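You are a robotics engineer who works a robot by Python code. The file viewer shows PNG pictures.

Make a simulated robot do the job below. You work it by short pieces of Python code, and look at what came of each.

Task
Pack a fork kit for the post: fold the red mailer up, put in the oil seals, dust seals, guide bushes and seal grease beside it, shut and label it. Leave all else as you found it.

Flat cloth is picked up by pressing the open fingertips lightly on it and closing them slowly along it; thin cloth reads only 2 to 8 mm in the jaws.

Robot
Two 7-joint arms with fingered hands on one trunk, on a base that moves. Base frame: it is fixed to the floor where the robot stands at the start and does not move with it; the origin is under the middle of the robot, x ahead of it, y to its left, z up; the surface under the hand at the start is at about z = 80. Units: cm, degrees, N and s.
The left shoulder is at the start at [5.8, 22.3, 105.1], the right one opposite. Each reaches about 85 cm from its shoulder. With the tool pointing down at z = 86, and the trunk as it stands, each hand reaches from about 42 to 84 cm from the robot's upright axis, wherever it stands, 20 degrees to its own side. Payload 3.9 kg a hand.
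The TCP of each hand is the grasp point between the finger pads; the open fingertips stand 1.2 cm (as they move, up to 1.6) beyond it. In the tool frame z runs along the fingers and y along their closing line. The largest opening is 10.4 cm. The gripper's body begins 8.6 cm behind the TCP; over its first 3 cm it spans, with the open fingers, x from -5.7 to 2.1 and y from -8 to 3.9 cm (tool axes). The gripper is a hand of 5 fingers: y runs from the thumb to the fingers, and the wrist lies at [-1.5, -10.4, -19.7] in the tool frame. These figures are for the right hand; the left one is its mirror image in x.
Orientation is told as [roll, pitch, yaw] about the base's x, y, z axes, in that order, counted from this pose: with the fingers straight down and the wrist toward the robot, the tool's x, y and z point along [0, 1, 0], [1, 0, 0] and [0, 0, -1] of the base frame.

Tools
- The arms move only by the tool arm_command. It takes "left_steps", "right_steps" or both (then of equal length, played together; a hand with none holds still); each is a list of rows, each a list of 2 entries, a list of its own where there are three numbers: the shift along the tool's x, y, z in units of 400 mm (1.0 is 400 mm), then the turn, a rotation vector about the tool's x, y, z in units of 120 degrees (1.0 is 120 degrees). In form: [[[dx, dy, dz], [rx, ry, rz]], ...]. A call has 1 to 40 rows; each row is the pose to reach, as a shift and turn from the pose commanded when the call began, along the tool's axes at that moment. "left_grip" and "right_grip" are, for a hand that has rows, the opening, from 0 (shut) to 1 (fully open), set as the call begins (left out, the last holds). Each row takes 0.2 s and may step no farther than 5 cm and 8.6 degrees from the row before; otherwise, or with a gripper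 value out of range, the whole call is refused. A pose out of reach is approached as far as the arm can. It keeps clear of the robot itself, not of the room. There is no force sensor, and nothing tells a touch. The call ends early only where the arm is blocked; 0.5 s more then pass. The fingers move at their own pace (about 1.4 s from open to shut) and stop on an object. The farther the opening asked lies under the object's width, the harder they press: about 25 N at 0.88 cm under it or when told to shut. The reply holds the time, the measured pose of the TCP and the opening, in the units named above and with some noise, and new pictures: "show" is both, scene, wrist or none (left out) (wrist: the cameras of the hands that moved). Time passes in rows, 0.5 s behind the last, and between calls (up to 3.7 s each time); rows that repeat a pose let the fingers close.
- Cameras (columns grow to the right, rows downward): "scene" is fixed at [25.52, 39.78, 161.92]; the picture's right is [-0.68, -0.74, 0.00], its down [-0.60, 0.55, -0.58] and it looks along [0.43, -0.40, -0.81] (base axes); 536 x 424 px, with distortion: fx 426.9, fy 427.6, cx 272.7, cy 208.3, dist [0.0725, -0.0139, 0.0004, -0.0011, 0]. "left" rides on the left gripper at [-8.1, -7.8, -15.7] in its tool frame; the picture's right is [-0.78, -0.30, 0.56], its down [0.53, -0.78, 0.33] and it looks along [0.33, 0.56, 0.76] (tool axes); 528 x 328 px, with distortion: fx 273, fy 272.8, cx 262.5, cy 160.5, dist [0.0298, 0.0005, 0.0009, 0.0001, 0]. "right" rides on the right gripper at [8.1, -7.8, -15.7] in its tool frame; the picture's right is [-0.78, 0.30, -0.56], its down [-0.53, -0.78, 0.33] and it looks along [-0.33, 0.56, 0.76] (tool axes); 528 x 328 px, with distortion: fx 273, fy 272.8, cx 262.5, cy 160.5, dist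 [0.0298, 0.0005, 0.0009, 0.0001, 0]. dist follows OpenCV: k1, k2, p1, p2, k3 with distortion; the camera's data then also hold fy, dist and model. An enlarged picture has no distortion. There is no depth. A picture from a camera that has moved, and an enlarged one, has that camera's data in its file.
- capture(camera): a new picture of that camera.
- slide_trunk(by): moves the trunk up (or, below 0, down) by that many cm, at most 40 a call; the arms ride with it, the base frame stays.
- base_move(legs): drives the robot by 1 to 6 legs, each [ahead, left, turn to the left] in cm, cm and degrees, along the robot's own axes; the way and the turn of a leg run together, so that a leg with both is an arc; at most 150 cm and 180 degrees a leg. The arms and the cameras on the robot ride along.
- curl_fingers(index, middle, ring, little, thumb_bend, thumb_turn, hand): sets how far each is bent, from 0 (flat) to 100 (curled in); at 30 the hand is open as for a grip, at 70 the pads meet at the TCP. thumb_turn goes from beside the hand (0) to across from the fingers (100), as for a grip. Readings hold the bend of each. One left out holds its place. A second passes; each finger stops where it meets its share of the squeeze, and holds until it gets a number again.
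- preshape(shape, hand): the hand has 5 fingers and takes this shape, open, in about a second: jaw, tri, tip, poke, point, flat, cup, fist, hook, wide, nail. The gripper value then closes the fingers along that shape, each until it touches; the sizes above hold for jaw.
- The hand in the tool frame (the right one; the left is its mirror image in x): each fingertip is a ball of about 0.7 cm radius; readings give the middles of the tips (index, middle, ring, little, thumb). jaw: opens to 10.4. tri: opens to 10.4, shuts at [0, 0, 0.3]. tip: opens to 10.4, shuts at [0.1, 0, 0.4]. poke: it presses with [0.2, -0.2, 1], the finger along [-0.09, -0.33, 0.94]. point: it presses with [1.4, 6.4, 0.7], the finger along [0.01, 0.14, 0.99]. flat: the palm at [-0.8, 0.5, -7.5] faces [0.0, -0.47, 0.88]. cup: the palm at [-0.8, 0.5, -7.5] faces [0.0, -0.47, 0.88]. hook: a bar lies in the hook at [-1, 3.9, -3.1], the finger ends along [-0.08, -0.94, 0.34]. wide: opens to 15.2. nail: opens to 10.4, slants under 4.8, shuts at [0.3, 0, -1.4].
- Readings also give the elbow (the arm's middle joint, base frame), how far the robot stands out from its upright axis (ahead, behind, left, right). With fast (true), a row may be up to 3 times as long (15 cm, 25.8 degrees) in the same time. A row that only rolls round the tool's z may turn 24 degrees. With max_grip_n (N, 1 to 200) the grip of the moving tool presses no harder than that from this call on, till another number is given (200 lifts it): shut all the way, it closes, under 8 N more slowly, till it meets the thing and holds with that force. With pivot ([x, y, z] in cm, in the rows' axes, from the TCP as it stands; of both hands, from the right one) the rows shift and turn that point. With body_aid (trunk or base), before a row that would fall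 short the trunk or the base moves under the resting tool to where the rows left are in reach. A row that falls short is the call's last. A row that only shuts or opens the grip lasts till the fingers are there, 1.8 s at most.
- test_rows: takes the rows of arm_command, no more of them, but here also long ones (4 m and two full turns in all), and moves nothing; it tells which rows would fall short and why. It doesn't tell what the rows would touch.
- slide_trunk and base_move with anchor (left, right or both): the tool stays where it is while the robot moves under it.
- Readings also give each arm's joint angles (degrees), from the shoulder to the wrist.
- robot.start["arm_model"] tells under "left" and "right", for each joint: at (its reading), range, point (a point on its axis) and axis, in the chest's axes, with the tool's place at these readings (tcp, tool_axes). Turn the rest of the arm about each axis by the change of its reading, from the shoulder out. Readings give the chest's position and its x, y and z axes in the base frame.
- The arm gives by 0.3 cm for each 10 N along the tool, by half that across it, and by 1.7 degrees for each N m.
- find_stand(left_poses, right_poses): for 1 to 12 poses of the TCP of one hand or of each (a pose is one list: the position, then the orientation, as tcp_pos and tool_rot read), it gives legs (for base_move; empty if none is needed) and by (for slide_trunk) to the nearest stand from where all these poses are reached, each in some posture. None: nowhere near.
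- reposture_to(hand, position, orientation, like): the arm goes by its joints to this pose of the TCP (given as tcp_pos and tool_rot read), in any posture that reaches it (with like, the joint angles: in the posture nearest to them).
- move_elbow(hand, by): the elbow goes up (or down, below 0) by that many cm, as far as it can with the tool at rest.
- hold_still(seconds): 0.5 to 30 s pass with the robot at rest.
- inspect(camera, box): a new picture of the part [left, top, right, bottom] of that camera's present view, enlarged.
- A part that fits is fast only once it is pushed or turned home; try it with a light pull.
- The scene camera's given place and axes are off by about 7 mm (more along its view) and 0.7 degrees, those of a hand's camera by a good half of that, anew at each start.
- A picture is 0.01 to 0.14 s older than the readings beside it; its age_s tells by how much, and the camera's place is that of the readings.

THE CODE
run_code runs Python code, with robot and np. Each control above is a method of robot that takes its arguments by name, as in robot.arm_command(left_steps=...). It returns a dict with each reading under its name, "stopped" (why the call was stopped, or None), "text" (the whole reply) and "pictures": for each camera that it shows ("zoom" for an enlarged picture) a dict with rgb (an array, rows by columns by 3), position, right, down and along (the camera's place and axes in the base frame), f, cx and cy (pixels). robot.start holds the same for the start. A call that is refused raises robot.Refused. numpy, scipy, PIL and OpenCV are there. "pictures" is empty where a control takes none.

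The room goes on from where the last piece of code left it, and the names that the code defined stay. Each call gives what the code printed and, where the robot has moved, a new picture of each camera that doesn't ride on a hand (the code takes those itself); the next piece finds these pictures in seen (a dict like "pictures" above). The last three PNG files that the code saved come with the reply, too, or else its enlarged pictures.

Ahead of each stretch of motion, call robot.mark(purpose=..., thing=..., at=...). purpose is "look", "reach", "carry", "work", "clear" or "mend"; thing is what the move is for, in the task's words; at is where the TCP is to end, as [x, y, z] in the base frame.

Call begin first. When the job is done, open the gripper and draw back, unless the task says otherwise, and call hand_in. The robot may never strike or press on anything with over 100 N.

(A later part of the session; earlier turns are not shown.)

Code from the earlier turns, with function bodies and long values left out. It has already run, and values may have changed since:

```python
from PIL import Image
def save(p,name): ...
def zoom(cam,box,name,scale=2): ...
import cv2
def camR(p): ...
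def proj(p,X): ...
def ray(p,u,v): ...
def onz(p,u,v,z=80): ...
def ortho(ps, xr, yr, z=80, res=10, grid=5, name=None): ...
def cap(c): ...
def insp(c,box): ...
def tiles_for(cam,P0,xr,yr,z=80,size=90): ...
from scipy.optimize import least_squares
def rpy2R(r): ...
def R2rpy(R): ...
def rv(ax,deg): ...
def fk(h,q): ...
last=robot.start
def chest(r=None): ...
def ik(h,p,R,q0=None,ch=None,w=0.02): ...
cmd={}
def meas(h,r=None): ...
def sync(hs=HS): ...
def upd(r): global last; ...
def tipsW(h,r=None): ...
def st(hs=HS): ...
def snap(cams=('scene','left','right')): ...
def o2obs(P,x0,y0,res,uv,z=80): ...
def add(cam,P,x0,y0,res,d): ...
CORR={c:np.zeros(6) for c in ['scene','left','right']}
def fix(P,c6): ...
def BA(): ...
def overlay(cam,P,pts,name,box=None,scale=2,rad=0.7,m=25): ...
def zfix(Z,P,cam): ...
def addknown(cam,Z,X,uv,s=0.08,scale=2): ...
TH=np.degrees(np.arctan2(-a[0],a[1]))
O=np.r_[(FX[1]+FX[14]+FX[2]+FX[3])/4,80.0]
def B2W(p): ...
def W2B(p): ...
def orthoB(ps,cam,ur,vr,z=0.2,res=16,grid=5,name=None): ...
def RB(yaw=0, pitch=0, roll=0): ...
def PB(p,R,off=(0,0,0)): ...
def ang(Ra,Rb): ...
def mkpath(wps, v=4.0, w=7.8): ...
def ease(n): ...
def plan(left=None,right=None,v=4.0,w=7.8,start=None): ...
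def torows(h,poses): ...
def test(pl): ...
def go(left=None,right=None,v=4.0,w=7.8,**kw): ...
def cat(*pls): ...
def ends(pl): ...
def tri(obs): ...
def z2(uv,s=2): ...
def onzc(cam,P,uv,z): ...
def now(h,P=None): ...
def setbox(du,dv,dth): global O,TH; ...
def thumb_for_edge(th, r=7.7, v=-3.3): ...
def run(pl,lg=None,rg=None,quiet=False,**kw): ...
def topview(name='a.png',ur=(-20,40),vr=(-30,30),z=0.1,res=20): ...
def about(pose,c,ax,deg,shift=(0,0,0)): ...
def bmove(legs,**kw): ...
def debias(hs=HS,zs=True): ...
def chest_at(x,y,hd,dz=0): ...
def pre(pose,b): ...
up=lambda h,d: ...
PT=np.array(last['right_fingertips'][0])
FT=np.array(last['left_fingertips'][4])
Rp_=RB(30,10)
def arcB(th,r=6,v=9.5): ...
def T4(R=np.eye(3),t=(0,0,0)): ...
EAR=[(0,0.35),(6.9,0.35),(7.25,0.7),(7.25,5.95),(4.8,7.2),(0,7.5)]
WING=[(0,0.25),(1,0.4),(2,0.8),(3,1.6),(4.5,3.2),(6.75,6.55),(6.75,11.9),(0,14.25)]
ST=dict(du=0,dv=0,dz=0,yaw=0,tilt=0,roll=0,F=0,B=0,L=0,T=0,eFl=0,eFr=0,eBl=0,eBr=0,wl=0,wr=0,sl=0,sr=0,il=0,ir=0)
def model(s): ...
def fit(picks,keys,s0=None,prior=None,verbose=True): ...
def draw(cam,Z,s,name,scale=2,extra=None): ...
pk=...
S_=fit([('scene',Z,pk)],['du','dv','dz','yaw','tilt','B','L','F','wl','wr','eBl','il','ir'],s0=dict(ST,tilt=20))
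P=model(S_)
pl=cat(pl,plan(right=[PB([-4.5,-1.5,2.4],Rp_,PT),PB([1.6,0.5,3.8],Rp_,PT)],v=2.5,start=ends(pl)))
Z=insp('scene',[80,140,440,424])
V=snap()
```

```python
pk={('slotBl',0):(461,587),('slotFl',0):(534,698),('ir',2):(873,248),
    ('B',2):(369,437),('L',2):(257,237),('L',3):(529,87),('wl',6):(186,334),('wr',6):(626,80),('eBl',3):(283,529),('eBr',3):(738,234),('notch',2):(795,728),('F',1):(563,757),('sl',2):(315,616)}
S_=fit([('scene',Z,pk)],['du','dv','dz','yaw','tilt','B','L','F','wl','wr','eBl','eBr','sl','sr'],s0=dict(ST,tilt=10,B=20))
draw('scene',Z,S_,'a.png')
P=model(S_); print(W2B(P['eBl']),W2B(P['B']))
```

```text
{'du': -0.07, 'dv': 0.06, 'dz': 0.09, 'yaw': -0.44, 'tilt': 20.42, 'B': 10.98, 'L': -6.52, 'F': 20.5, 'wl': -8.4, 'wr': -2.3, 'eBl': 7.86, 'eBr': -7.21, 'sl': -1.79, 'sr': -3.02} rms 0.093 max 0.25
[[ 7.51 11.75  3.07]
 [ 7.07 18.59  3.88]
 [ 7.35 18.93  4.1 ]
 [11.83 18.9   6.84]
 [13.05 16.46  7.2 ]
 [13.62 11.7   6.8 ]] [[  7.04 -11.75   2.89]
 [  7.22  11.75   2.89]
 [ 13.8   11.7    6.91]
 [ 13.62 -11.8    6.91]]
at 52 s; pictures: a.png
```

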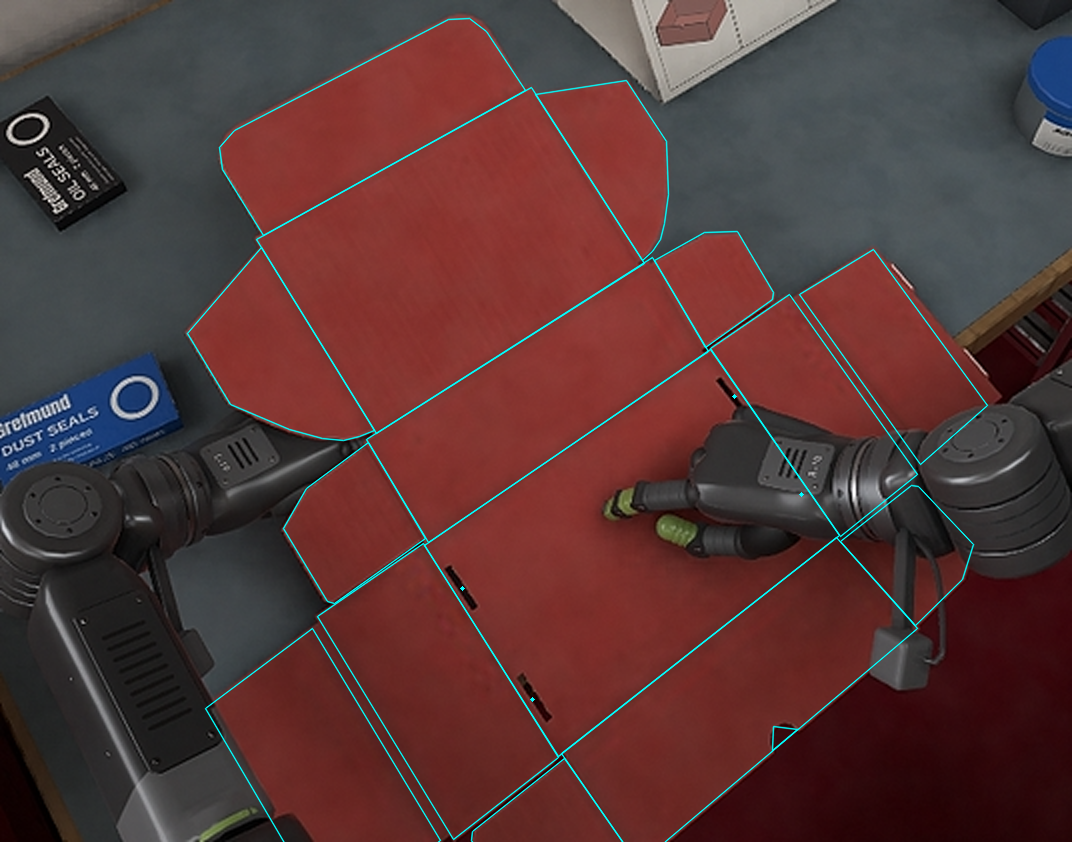

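```python
Za=overlay('right',V['right'],tipsW('right')[[0]],'a.png',m=35)
Zb=overlay('scene',V['scene'],tipsW('right')[[0]],'b.png',m=25)
Zl=zoom('left',[180,0,528,216],'c.png'); print(last['right_fingertips'],last['left_fingertips'])
```

```text
[[1.4, 6.48, -0.07], [-0.95, -0.68, -5.81], [-2.39, -1.01, -6.28], [-3.66, -1.01, -6.69], [1.75, 3.17, -2.79]] [[-1.07, 9.54, -2.38], [1.17, 10.59, -1.91], [3.21, 9.77, -2.38], [5.48, 7.57, -3.62], [-3.94, 5.66, -4.61]]
at 52 s; pictures: a.png, b.png, c.png
```

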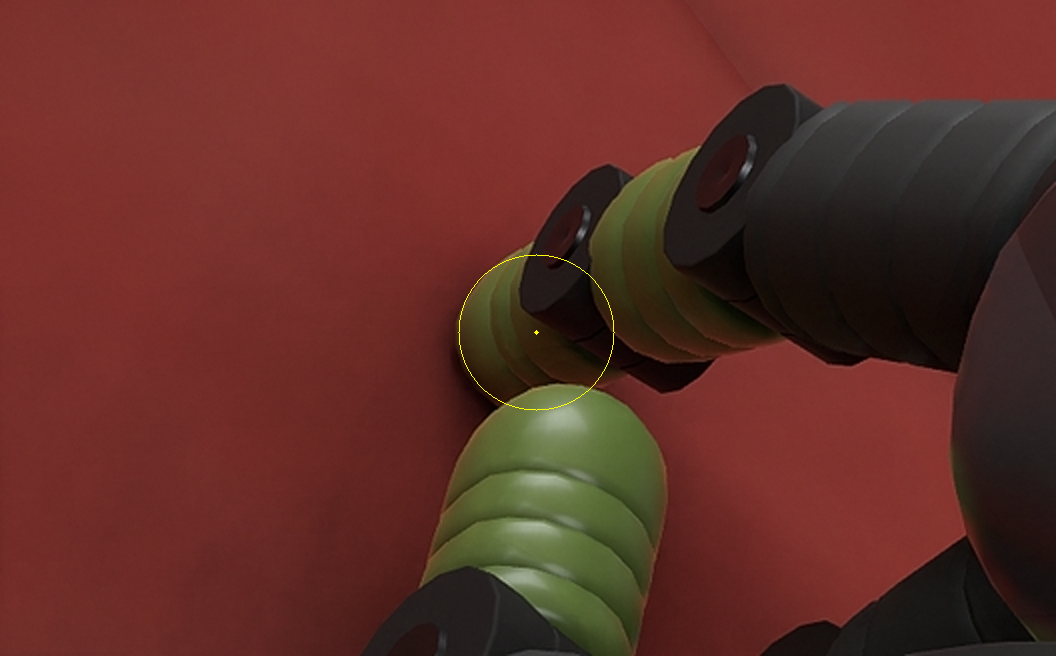

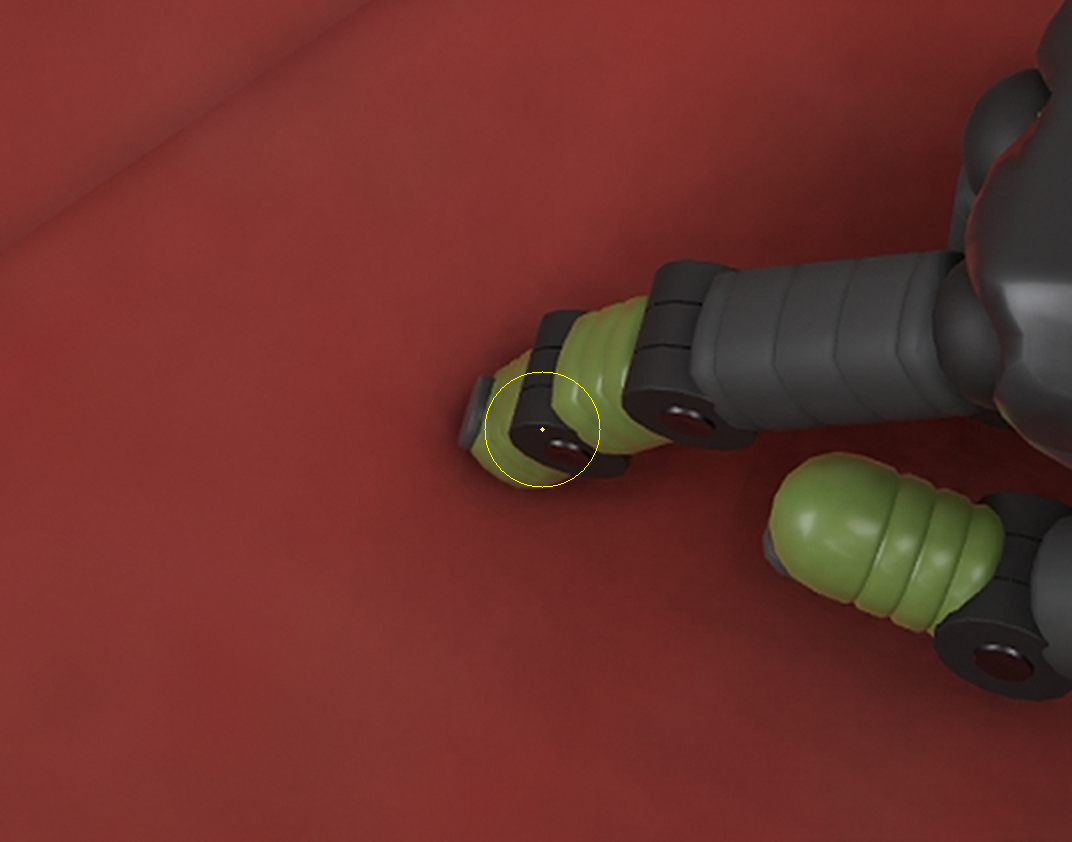

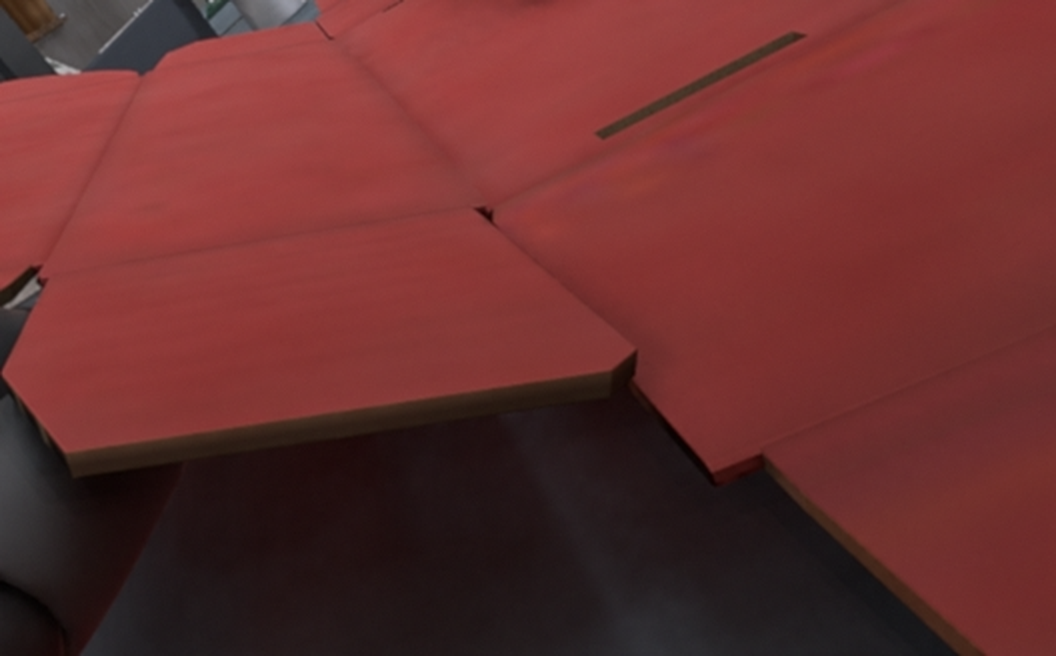

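```python
Zs=zoom('scene',[150,280,290,390],'a.png'); Zr=zoom('right',[0,0,330,205],'b.png'); Zs2=zoom('scene',[270,200,420,320],'c.png')
```

```text
at 52 s; pictures: a.png, b.png, c.png
```

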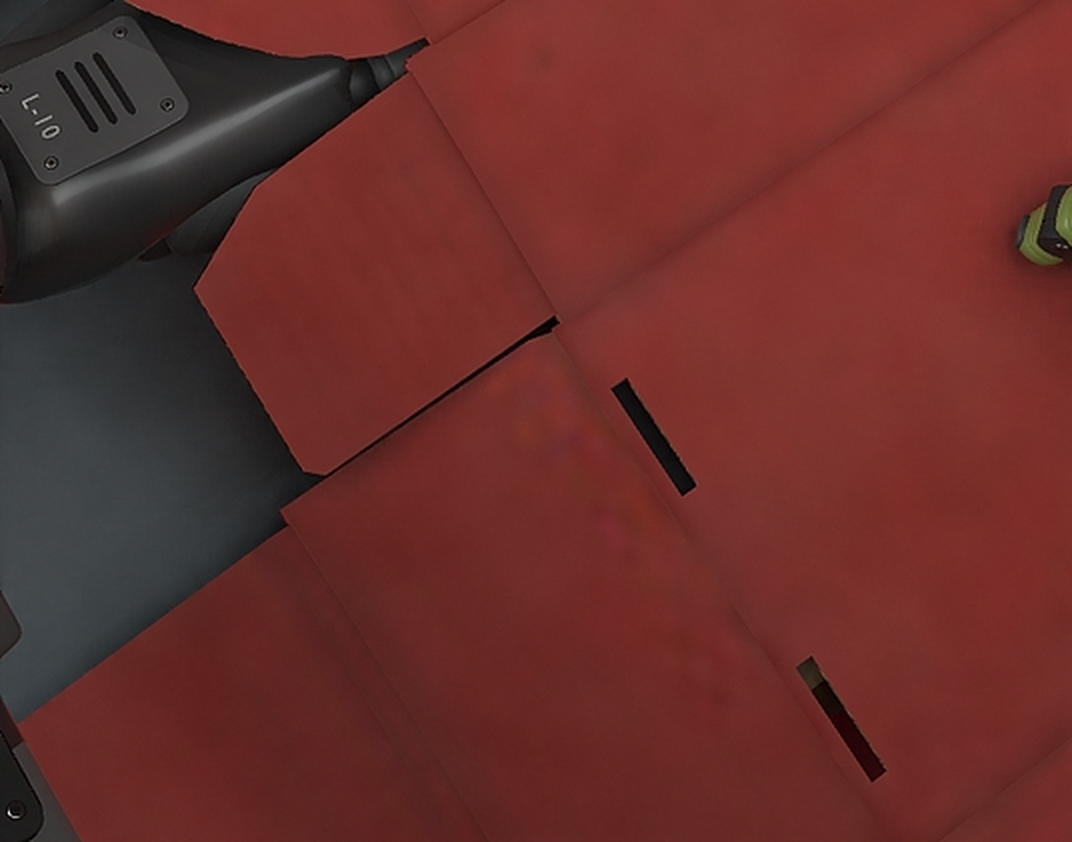

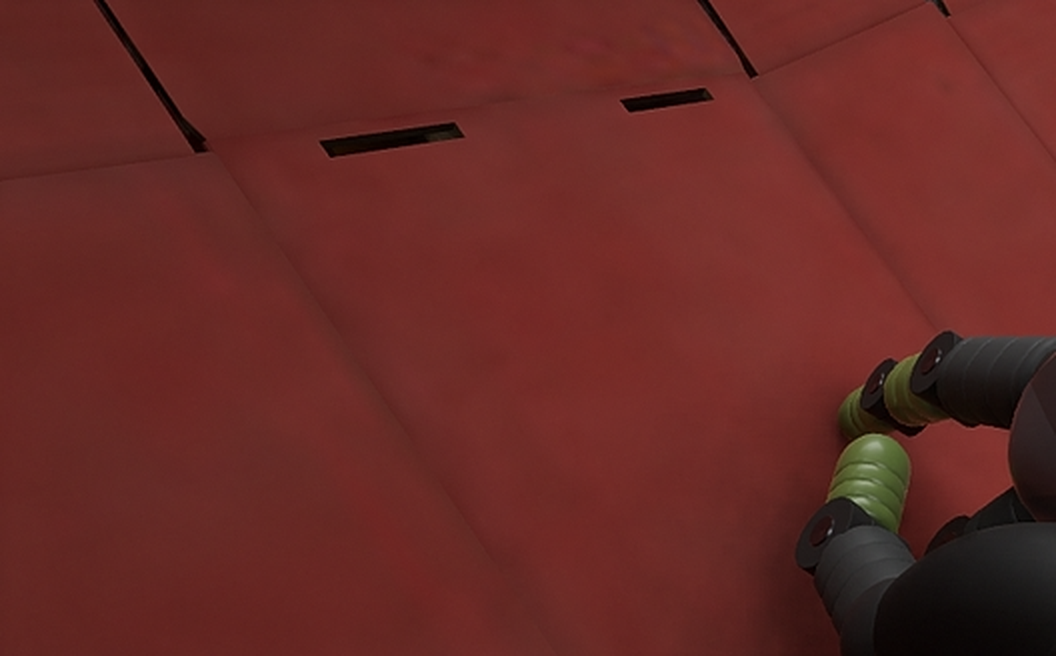

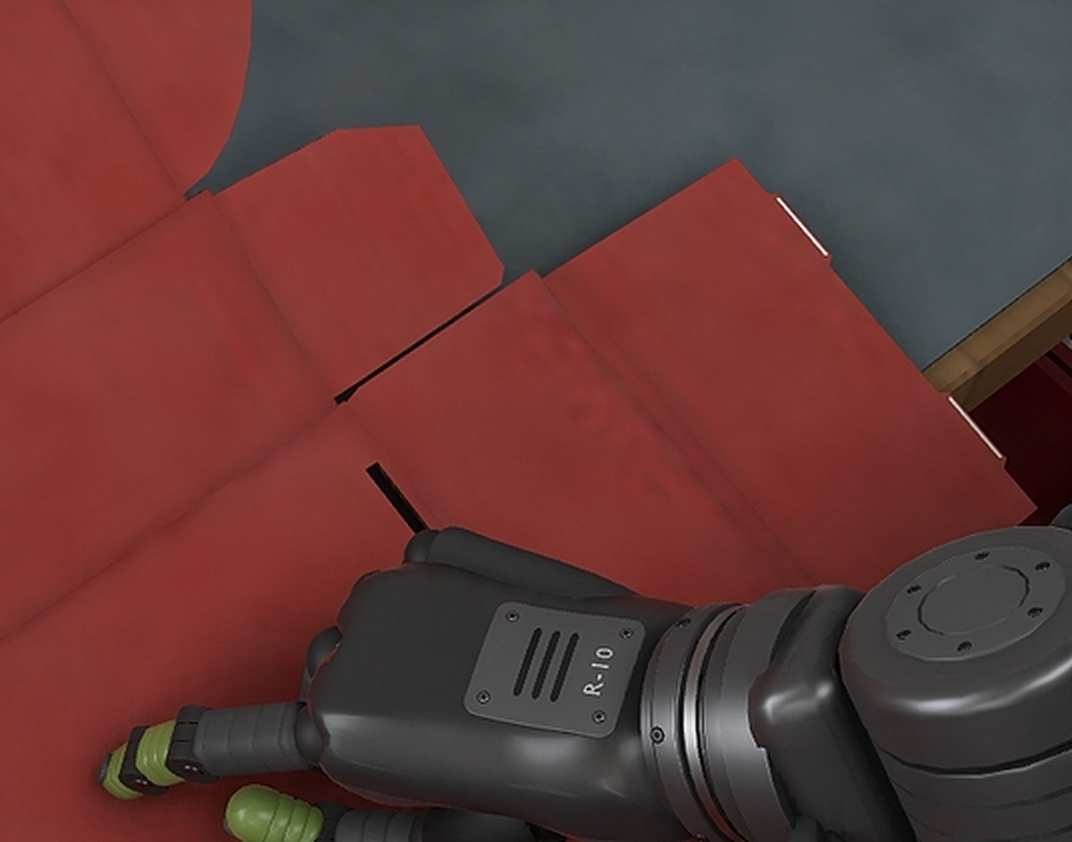

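```python
for nm,o in {'slotFl':[('scene',Zs,(841,719)),('right',Zr,(391,139))],'slotBl':[('scene',Zs,(654,437)),('right',Zr,(667,100)),('left',Zl,(700,85))],
 'crease end':[('scene',Zs,(558,322)),('right',Zr,(753,77)),('left',Zl,(491,209))],'B top':[('scene',Zs,(407,62)),('right',Zr,(932,2)),('left',Zl,(40,280))],
 'ear2':[('scene',Zs,(305,470)),('left',Zl,(612,373))],'ear3':[('scene',Zs,(195,287)),('left',Zl,(70,453))],'sl':[('scene',Zs,(281,511)),('left',Zl,(715,472))]}.items():
    X,e=tri([(c,P_,z2(uv)) for c,P_,uv in o]); print(nm,W2B(X),e)
```

```text
slotFl [-3.99 11.5  -0.38] [0.01, 0.01]
slotBl [ 3.88 11.36  1.45] [0.12, 0.16, 0.17]
crease end [ 7.51 11.75  2.14] [0.12, 0.12, 0.11]
B top [14.05 11.61  5.96] [0.12, 0.14, 0.13]
ear2 [ 7.79 18.92  3.26] [0.06, 0.06]
ear3 [12.13 18.87  5.78] [0.11, 0.11]
sl [ 7.58 19.85  2.51] [0.09, 0.09]
at 52 s; pictures: none, as the robot has not moved
```

```python
robot.mark(purpose='work',thing='red mailer',at=PB([8.4,9.3,5.9],RB(-95,25),FT)[0].tolist())
pl=plan(left=[PB([11.7,9.3,4.3],RB(-90,25),FT),PB([11.3,9.3,4.9],RB(-91,25),FT),PB([10.3,9.3,5.5],RB(-93,25),FT),PB([8.4,9.3,5.9],RB(-95,25),FT)],right=[PB([2.15,0.5,0.15],Rp_,PT)],v=0.7,w=2)
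r=run(pl); print(W2B(tipsW('left'))[[0,4]],W2B(tipsW('right'))[0],last['left_fingertips'][4])
Z=insp('scene',[80,140,440,424]); draw('scene',Z,dict(ST,B=90),'a.png'); V=snap(); save(V['left'],'b.png'); save(V['right'],'c.png')
```

```text
left [59.3  25.32 79.44] [  -0.1  -25.  -100.4] err [ 0.1  -0.13  0.16] open 9.58 q [ 56.  45. -24.  57. 110. -92. -83.]
right [42.39 11.2  79.47] [  0.2 -11.9  25. ] err [0.03 0.21 0.53] open 0.02 q [  94.   12. -100.  110. -146.   56. -109.]
[[11.    4.27  5.73]
 [ 8.83  8.91  6.42]] [1.77 0.58 0.79] [-3.64, 5.92, -4.94]
at 54 s; pictures: scene, a.png, b.png, c.png
```

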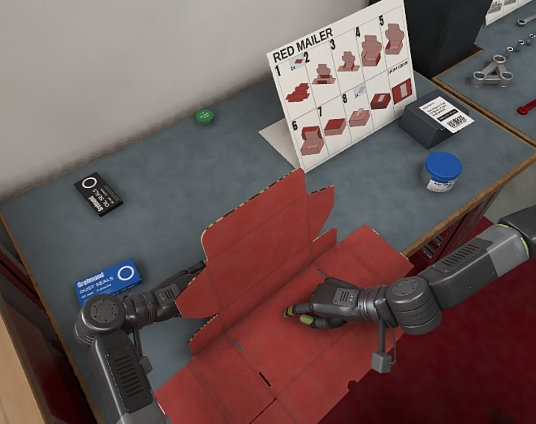

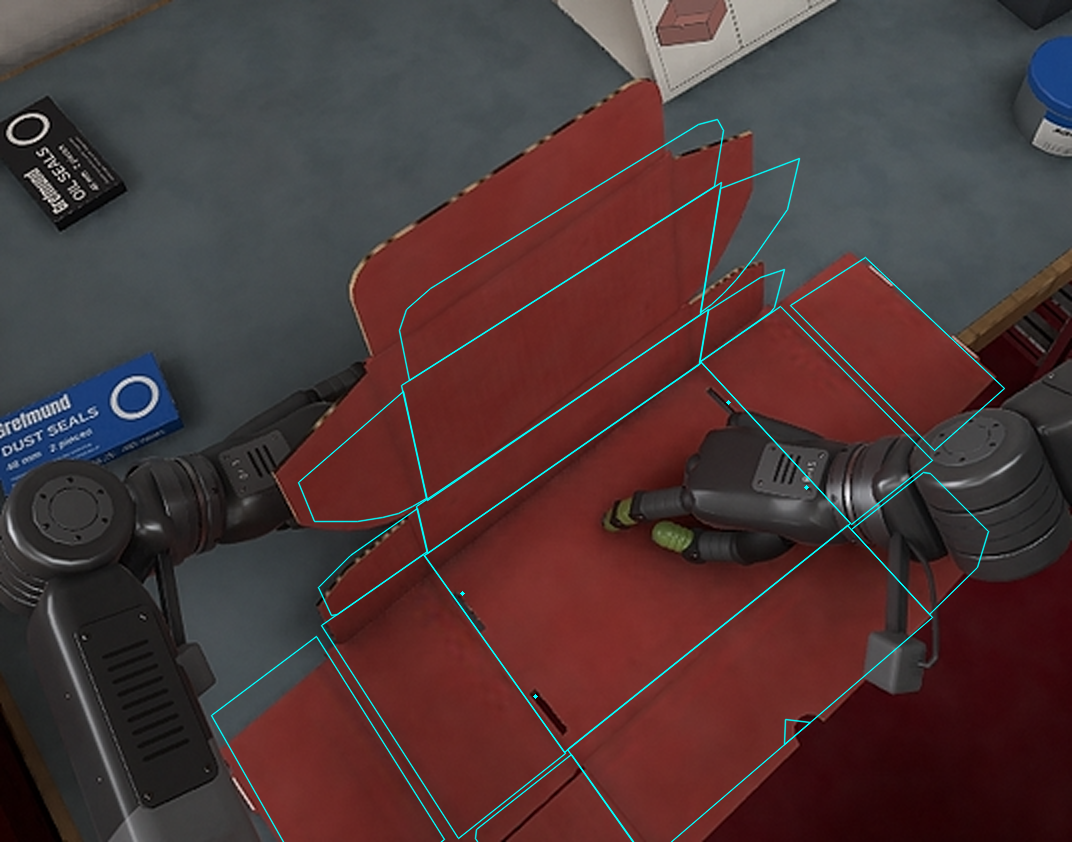

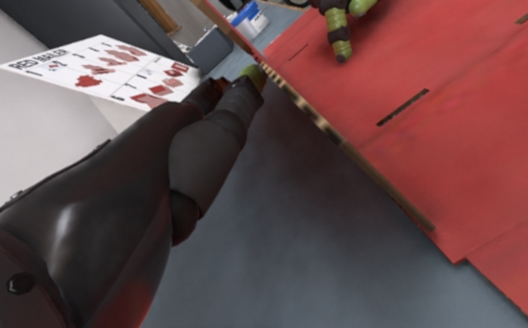

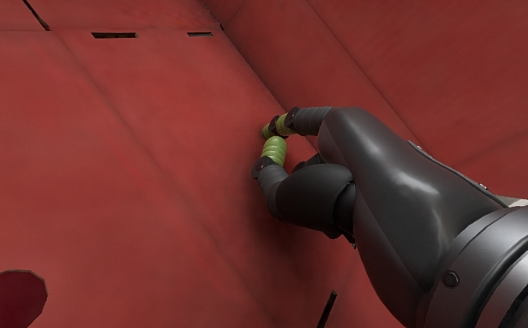

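```python
Zr=zoom('right',[0,0,330,205],'b.png'); Zl=zoom('left',[220,0,528,280],'c.png'); Zs=zoom('scene',[150,150,430,424],'a.png')
```

```text
at 54 s; pictures: b.png, c.png, a.png
```

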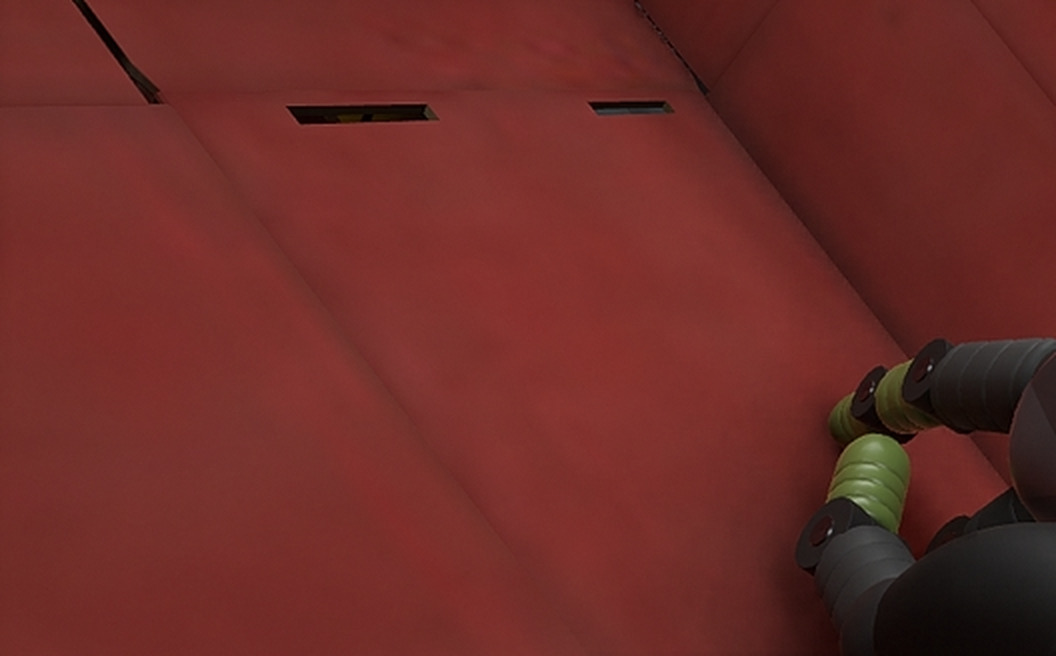

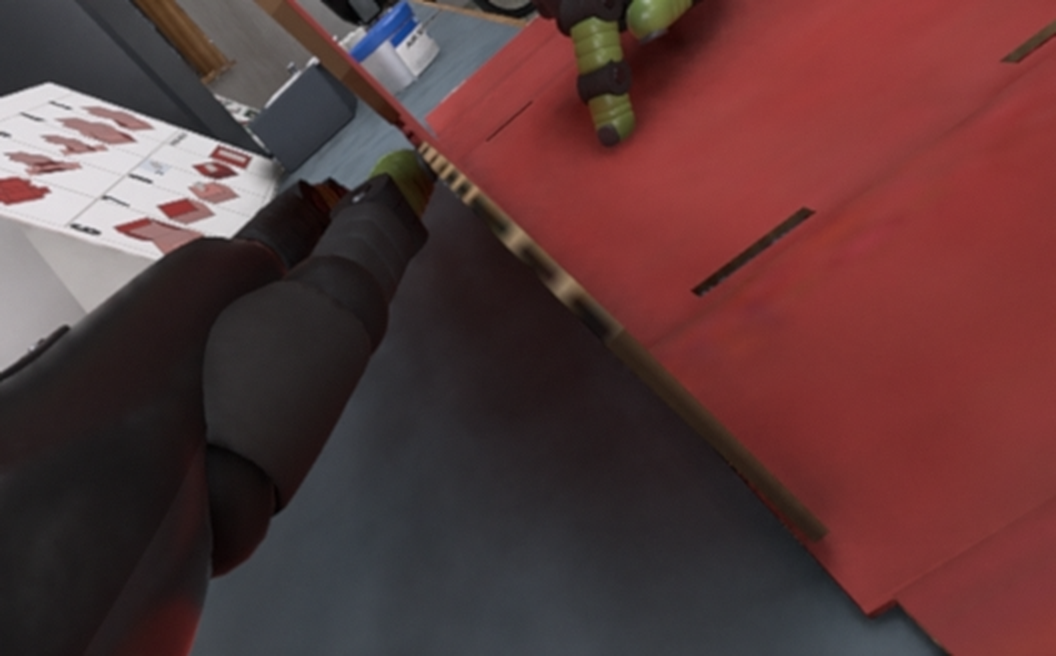

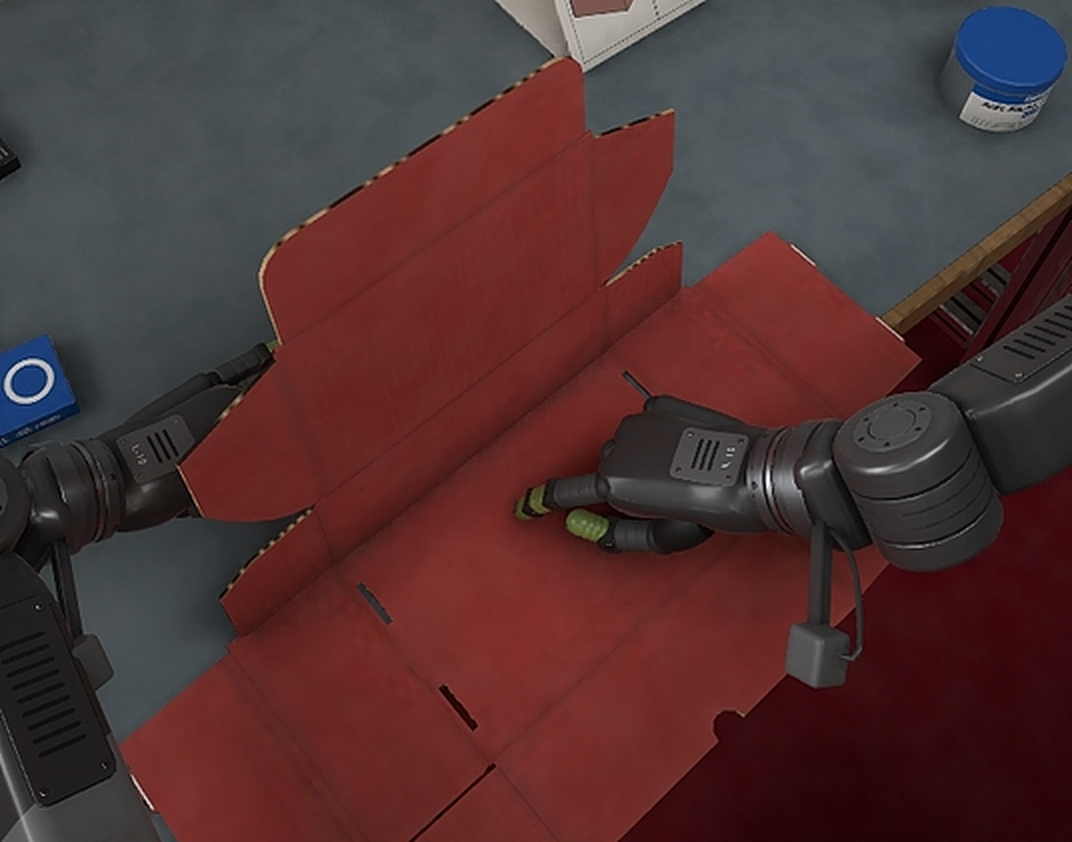

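```python
picks=[('scene',Zs,{('slotBl',0):(375,604),('slotFl',0):(459,707),('ir',2):(769,233),('ir',1):(921,360),('il',2):(120,745),('sl',2):(228,648),('F',1):(496,766),('notch',2):(747,714),('notch',0):(718,742),
  ('L',2):(275,347),('L',3):(590,130),('wl',6):(179,467),('wr',6):(674,111),('eBl',3):(220,600),('eBr',3):(683,242),('B',2):(313,508),('B',3):(604,286)}),
 ('right',Zr,{('slotFl',0):(363,113),('slotBl',0):(631,107),('F',1):(163,103)}),('left',Zl,{('slotBl',0):(753,251),('sl',2):(870,612)})]
S_=fit(picks,['du','dv','dz','yaw','tilt','roll','B','L','F','wl','wr','eBl','eBr','sl','sr'],s0=dict(ST,B=80))
draw('scene',Zs,S_,'a.png')
```

```text
{'du': -0.69, 'dv': 0.21, 'dz': 0.21, 'yaw': 3.61, 'tilt': -0.23, 'roll': 0.43, 'B': 83.21, 'L': -1.96, 'F': 0.49, 'wl': 3.44, 'wr': 2.27, 'eBl': 0.97, 'eBr': 0.78, 'sl': 2.96, 'sr': -0.61} rms 0.097 max 0.31
at 54 s; pictures: a.png
```

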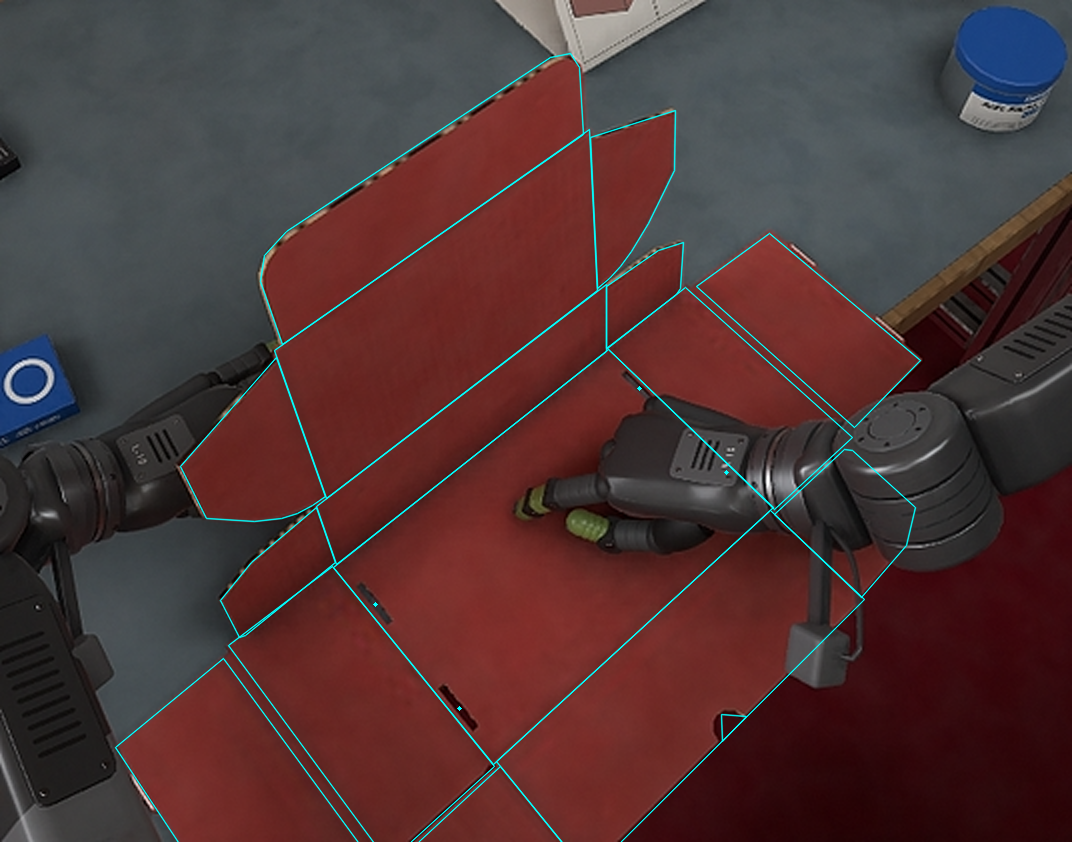

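```python
cR_=cmd['right']
setbox(-0.69,0.21,3.61)
def thB(th,r=6.2,v=8.6,lead=0.4):
    t=np.radians(th); d=0.85-lead; return [7.7+r*np.cos(t)+d*np.sin(t),v,0.1+r*np.sin(t)-d*np.cos(t)-0.3]
print(W2B(cmd['left'][0]+cmd['left'][1]@FT))
robot.mark(purpose='work',thing='red mailer',at=PB(thB(114),RB(-100,25,-8),FT)[0].tolist())
print(RB(-100,25,8)[:,0],RB(-100,25,-8)[:,0])
```

```text
box [44.85 14.98 80.  ] -1.7272301570751298
[9.64 8.5  5.9 ]
[ 0.98 -0.14  0.13] [ 0.96 -0.26 -0.13]
at 54 s; pictures: none, as the robot has not moved
```

```python
robot.mark(purpose='work',thing='red mailer',at=PB(thB(114),RB(-101,25,10),FT)[0].tolist())
pl=plan(left=[PB(thB(92),RB(-99,25,2),FT),PB(thB(103),RB(-100,25,6),FT),PB(thB(114),RB(-101,25,10),FT)],right=[(cR_[0]-[0,0,0.3],cR_[1])]*1,v=0.8,w=2.5)
pl['right']=[(cR_[0]-[0,0,0.3],cR_[1])]*len(pl['left'])
r=run(pl); print(W2B(tipsW('left'))[[0,4]],W2B(tipsW('right'))[0],last['left_fingertips'][4])
Zs=insp('scene',[150,150,430,424]); draw('scene',Zs,dict(ST,B=112),'a.png'); V=snap(); save(V['left'],'b.png'); save(V['right'],'c.png')
```

```text
left [55.92 25.51 80.01] [   9.9  -25.3 -103. ] err [-0.14 -0.12  0.29] open 9.58 q [ 41.  51. -16.  77. 113. -82. -83.]
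right [42.15 11.46 79.33] [  0.3 -12.1  25.4] err [-0.21  0.47  0.69] open 0.02 q [  93.   12. -100.  109. -146.   56. -109.]
[[7.79 3.53 6.14]
 [5.41 8.41 5.86]] [2.24 0.39 0.58] [-4.03, 5.62, -4.58]
at 56 s; pictures: scene, a.png, b.png, c.png
```

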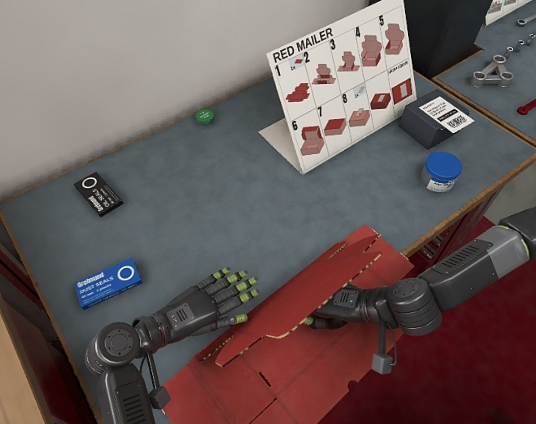

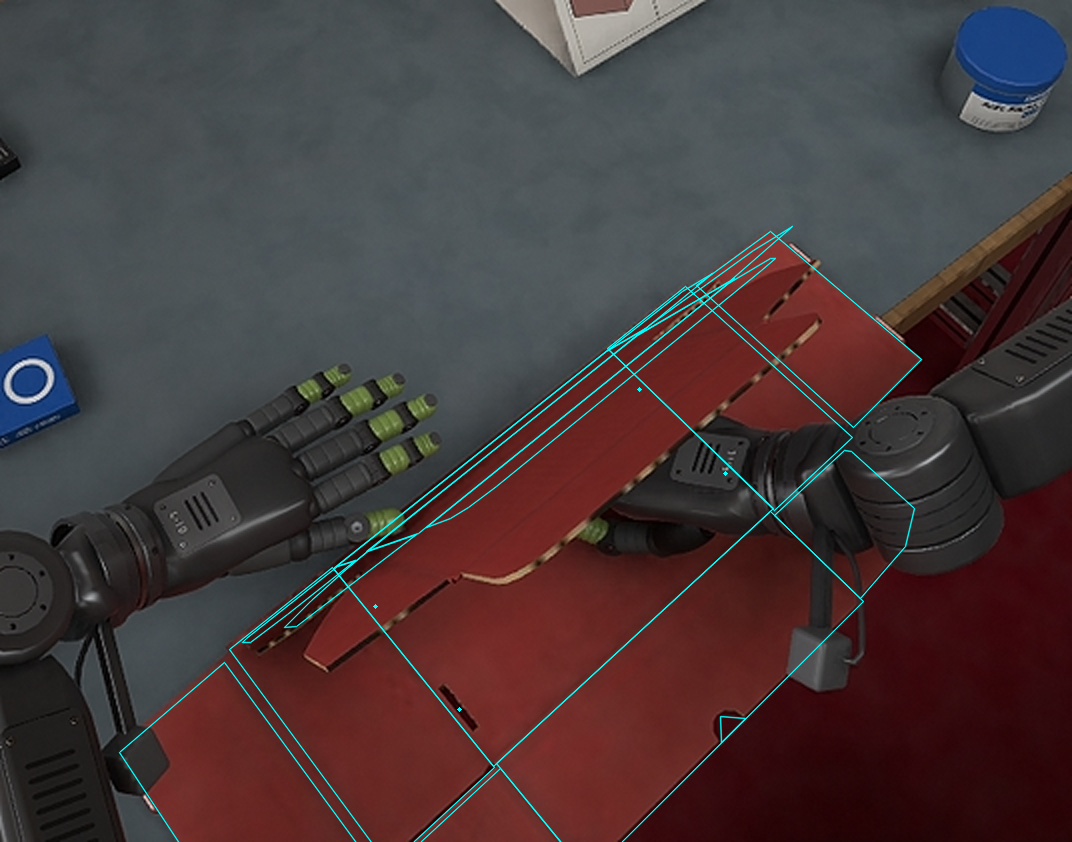

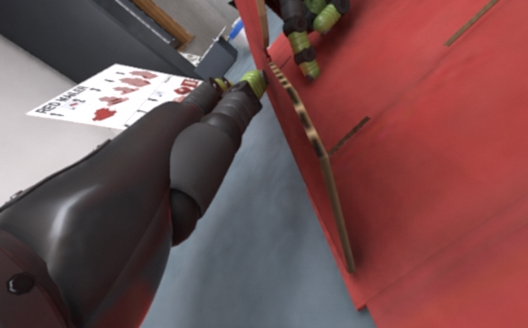

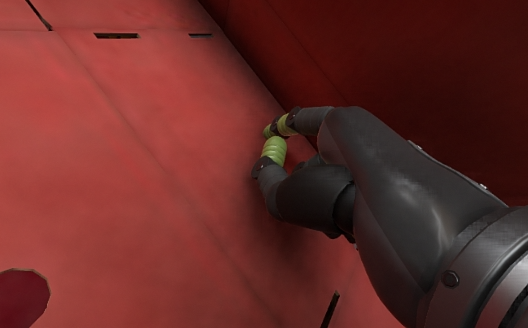

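```python
S_=fit([('scene',Zs,{('wl',6):(329,670),('wr',6):(819,262),('L',2):(455,578),('eBl',3):(259,652)})],['B','L'],s0=dict(ST,B=118))
robot.mark(purpose='clear',thing='red mailer',at=PB([11,9,5.8],RB(-97,22,0),FT)[0].tolist())
r=go(left=[PB([11,9,5.8],RB(-97,22,0),FT)],v=1.5,w=4)
Zs=insp('scene',[150,150,430,424]); draw('scene',Zs,dict(ST,B=90),'a.png'); V=snap(); save(V['left'],'b.png'); save(V['right'],'c.png')
```

```text
{'B': 119.67, 'L': -0.59} rms 0.102 max 0.23
left [60.12 26.24 79.55] [  0.2 -21.9 -99.3] err [-0.44 -0.13  0.21] open 9.58 q [ 58.  45. -24.  56. 106. -92. -82.]
at 57 s; pictures: scene, a.png, b.png, c.png
```

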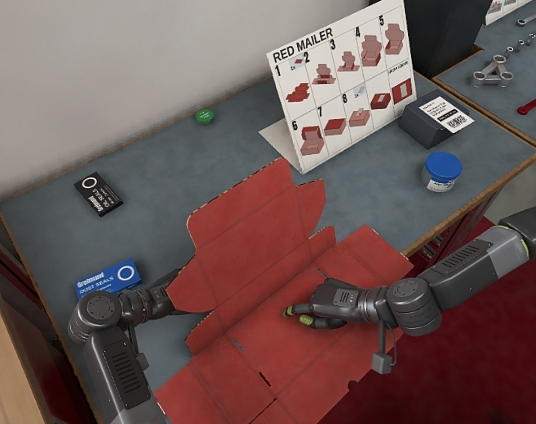

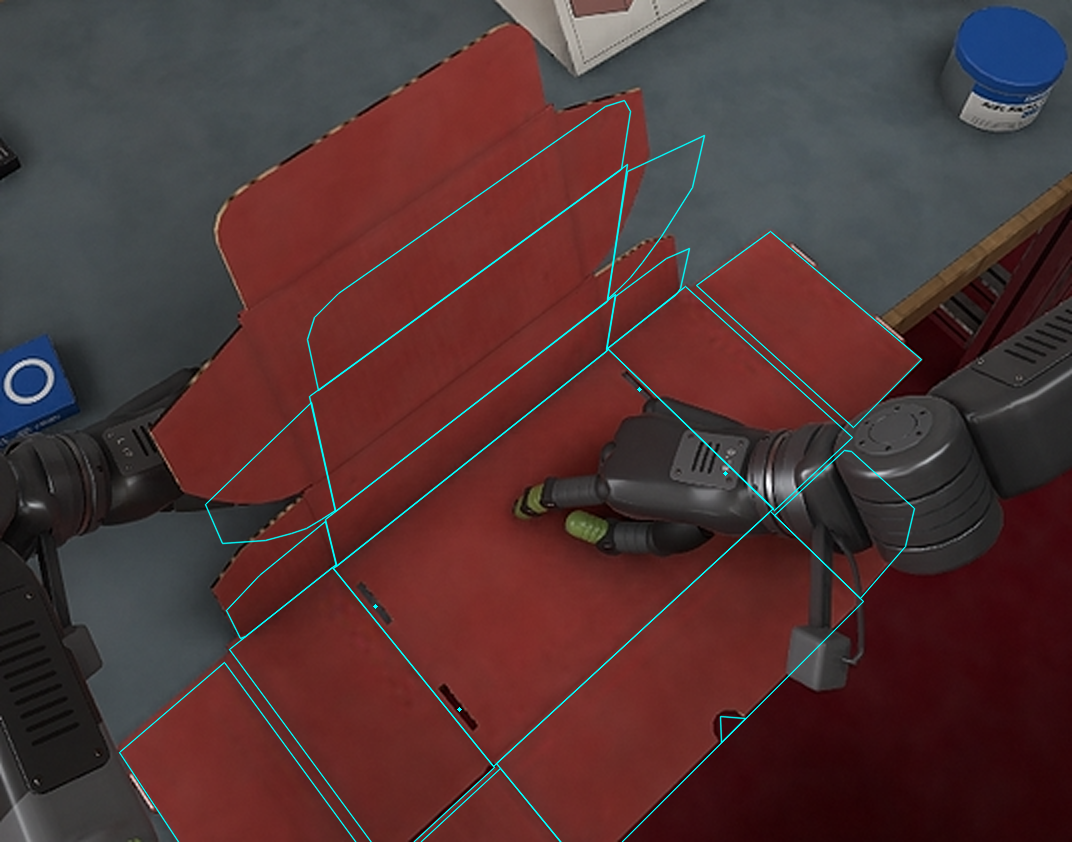

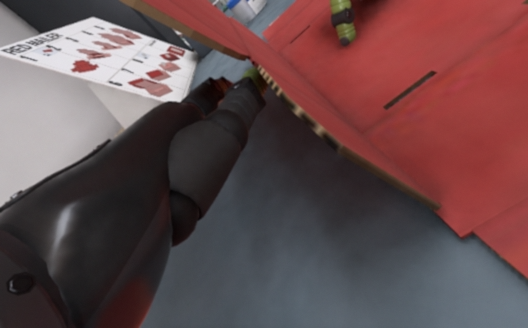

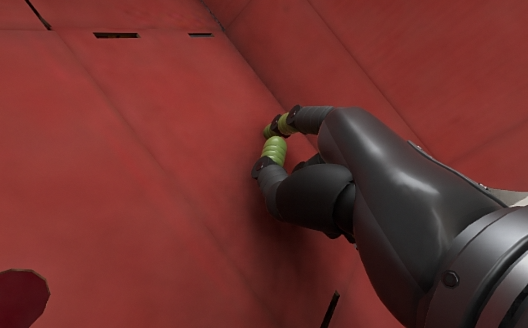

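```python
S_=fit([('scene',Zs,{('wl',6):(150,433),('wr',6):(639,89),('L',2):(239,314),('L',3):(550,105),('eBl',3):(211,590)})],['B','L'],s0=dict(ST,B=72))
r=go(left=[PB([13.3,9,4.4],RB(-95,24,-5),FT)],v=1.0,w=4); print(W2B(tipsW('left')))
Zs=insp('scene',[100,120,400,400]); draw('scene',Zs,dict(ST,B=60),'a.png'); V=snap(); save(V['left'],'b.png'); save(V['right'],'c.png')
```

```text
{'B': 74.58, 'L': -1.73} rms 0.11 max 0.31
left [62.06 26.03 77.59] [ -4.8 -23.9 -97.3] err [-0.24 -0.12  0.06] open 9.58 q [ 66.  39. -27.  37. 104. -97. -89.]
[[15.26  3.9   3.8 ]
 [17.32  2.53  3.53]
 [19.47  3.2   3.47]
 [22.06  5.39  3.54]
 [12.93  8.78  4.59]]
at 59 s; pictures: scene, a.png, b.png, c.png
```

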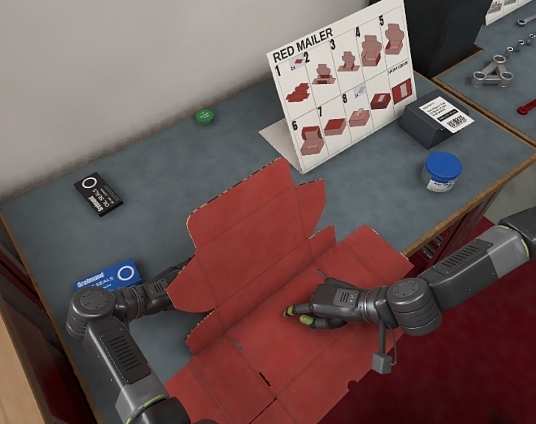

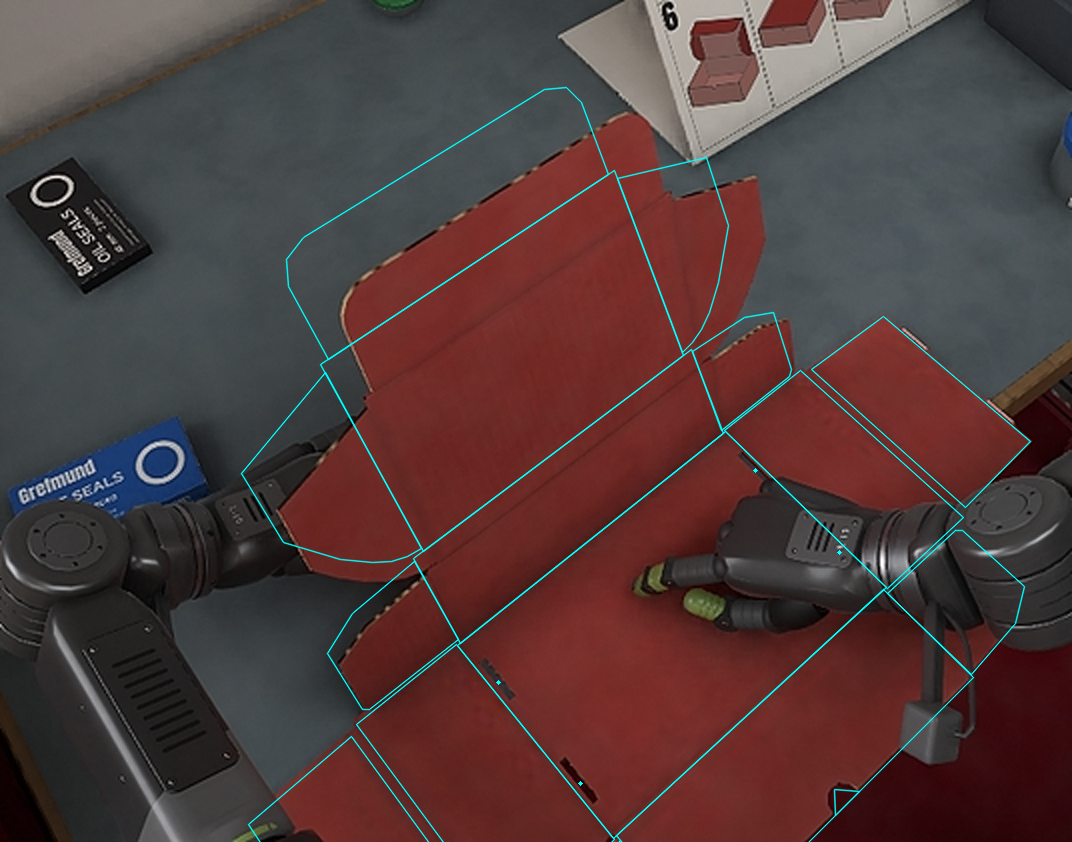

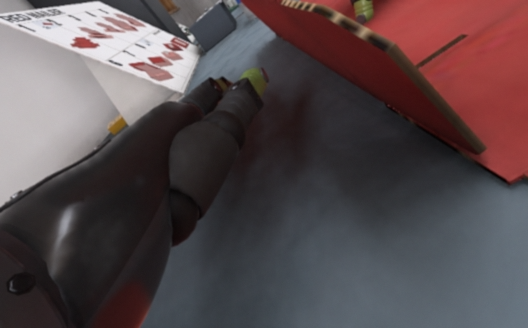

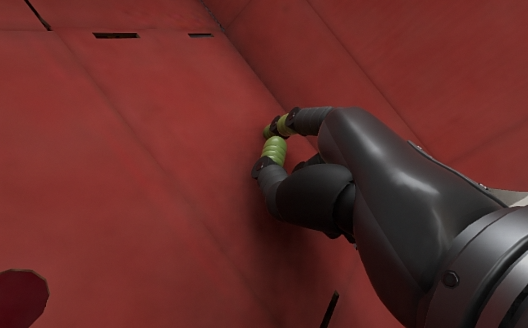

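```python
def vax(): return rv([0,0,1],TH)@[0,1,0]
def uax(): return rv([0,0,1],TH)@[1,0,0]
tipc=W2B(cmd['right'][0]+cmd['right'][1]@PT); print(tipc)
Rl=lambda rho: rv(vax(),-rho)@RB(-98,24)
Lw=[PB([10.4,8.8,5.8],Rl(0),FT)]+[PB(thB(t,lead=0.1),Rl(max(0,(t-95)*0.6)),FT) for t in (90,105,120,130,137.5)]
p,R=Lw[-1]; print('cam',W2B(p+R@[-8.1,-7.8,-15.7]),'wrist',W2B(p+R@[1.5,-10.4,-19.7]),'thenar',W2B(p+R@[-2.5,-3,-9]))
Rw=[PB(tipc+[-0.35,0.2,0.05],RB(2,16),PT)]
pa=plan(left=Lw[:1],right=Rw,v=1.5,w=5); pb=plan(left=Lw[1:],v=1.1,w=4,start=ends(pa)); pb['right']=[pa['right'][-1]]*len(pb['left'])
pl=cat(pa,pb); r=test(pl)
```

```text
[ 2.85  0.11 -0.15]
cam [ 0.07 25.67  7.94] wrist [ 8.03 28.3  14.61] thenar [ 5.97 17.85  6.14]
every row is in reach
left fingertips at the last pose, as now bent (base frame): [[50.6, 18.4, 85.2], [52.4, 16.9, 85.9], [54.4, 17.5, 86.9], [56.7, 19.5, 88.3], [48.4, 23.3, 84.5]]
right fingertips at the last pose, as now bent (base frame): [[47.0, 15.2, 79.8], [38.7, 12.8, 83.4], [38.3, 11.3, 83.8], [38.2, 10.0, 84.2], [43.2, 15.6, 81.5]]
at 59 s; pictures: scene
```

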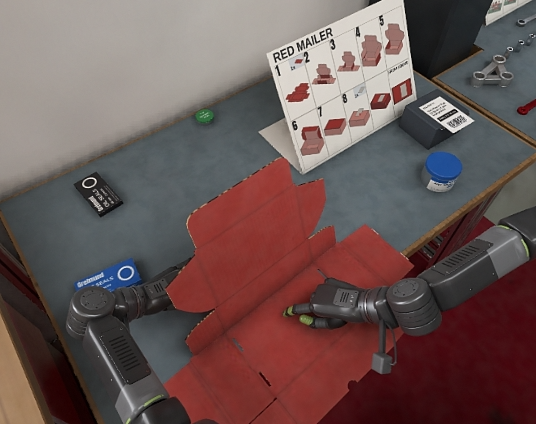

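```python
robot.mark(purpose='work',thing='red mailer',at=Lw[-1][0].tolist())
r=run(pl); print(W2B(tipsW('left'))[[0,4]],W2B(tipsW('right'))[[0,4]],last['left_fingertips'][4])
Zs=insp('scene',[150,150,430,424]); draw('scene',Zs,dict(ST,B=137),'a.png'); V=snap(); save(V['left'],'b.png'); save(V['right'],'c.png')
```

```text
left [55.69 25.64 80.56] [  26.3  -18.7 -109.3] err [ 0.09 -0.18  0.06] open 9.58 q [ 32.  55. -10.  90. 109. -71. -90.]
right [41.13 13.76 78.59] [  0.7 -17.8   0.2] err [ 0.13 -0.    0.58] open 9.61 q [  87.   -0. -101.  110. -161.   88.  -84.]
[[5.98 3.42 5.27]
 [3.9  8.22 4.82]] [[ 2.21  0.29  0.54]
 [-1.58  0.46  2.24]] [-3.77, 5.76, -4.71]
at 62 s; pictures: scene, a.png, b.png, c.png
```

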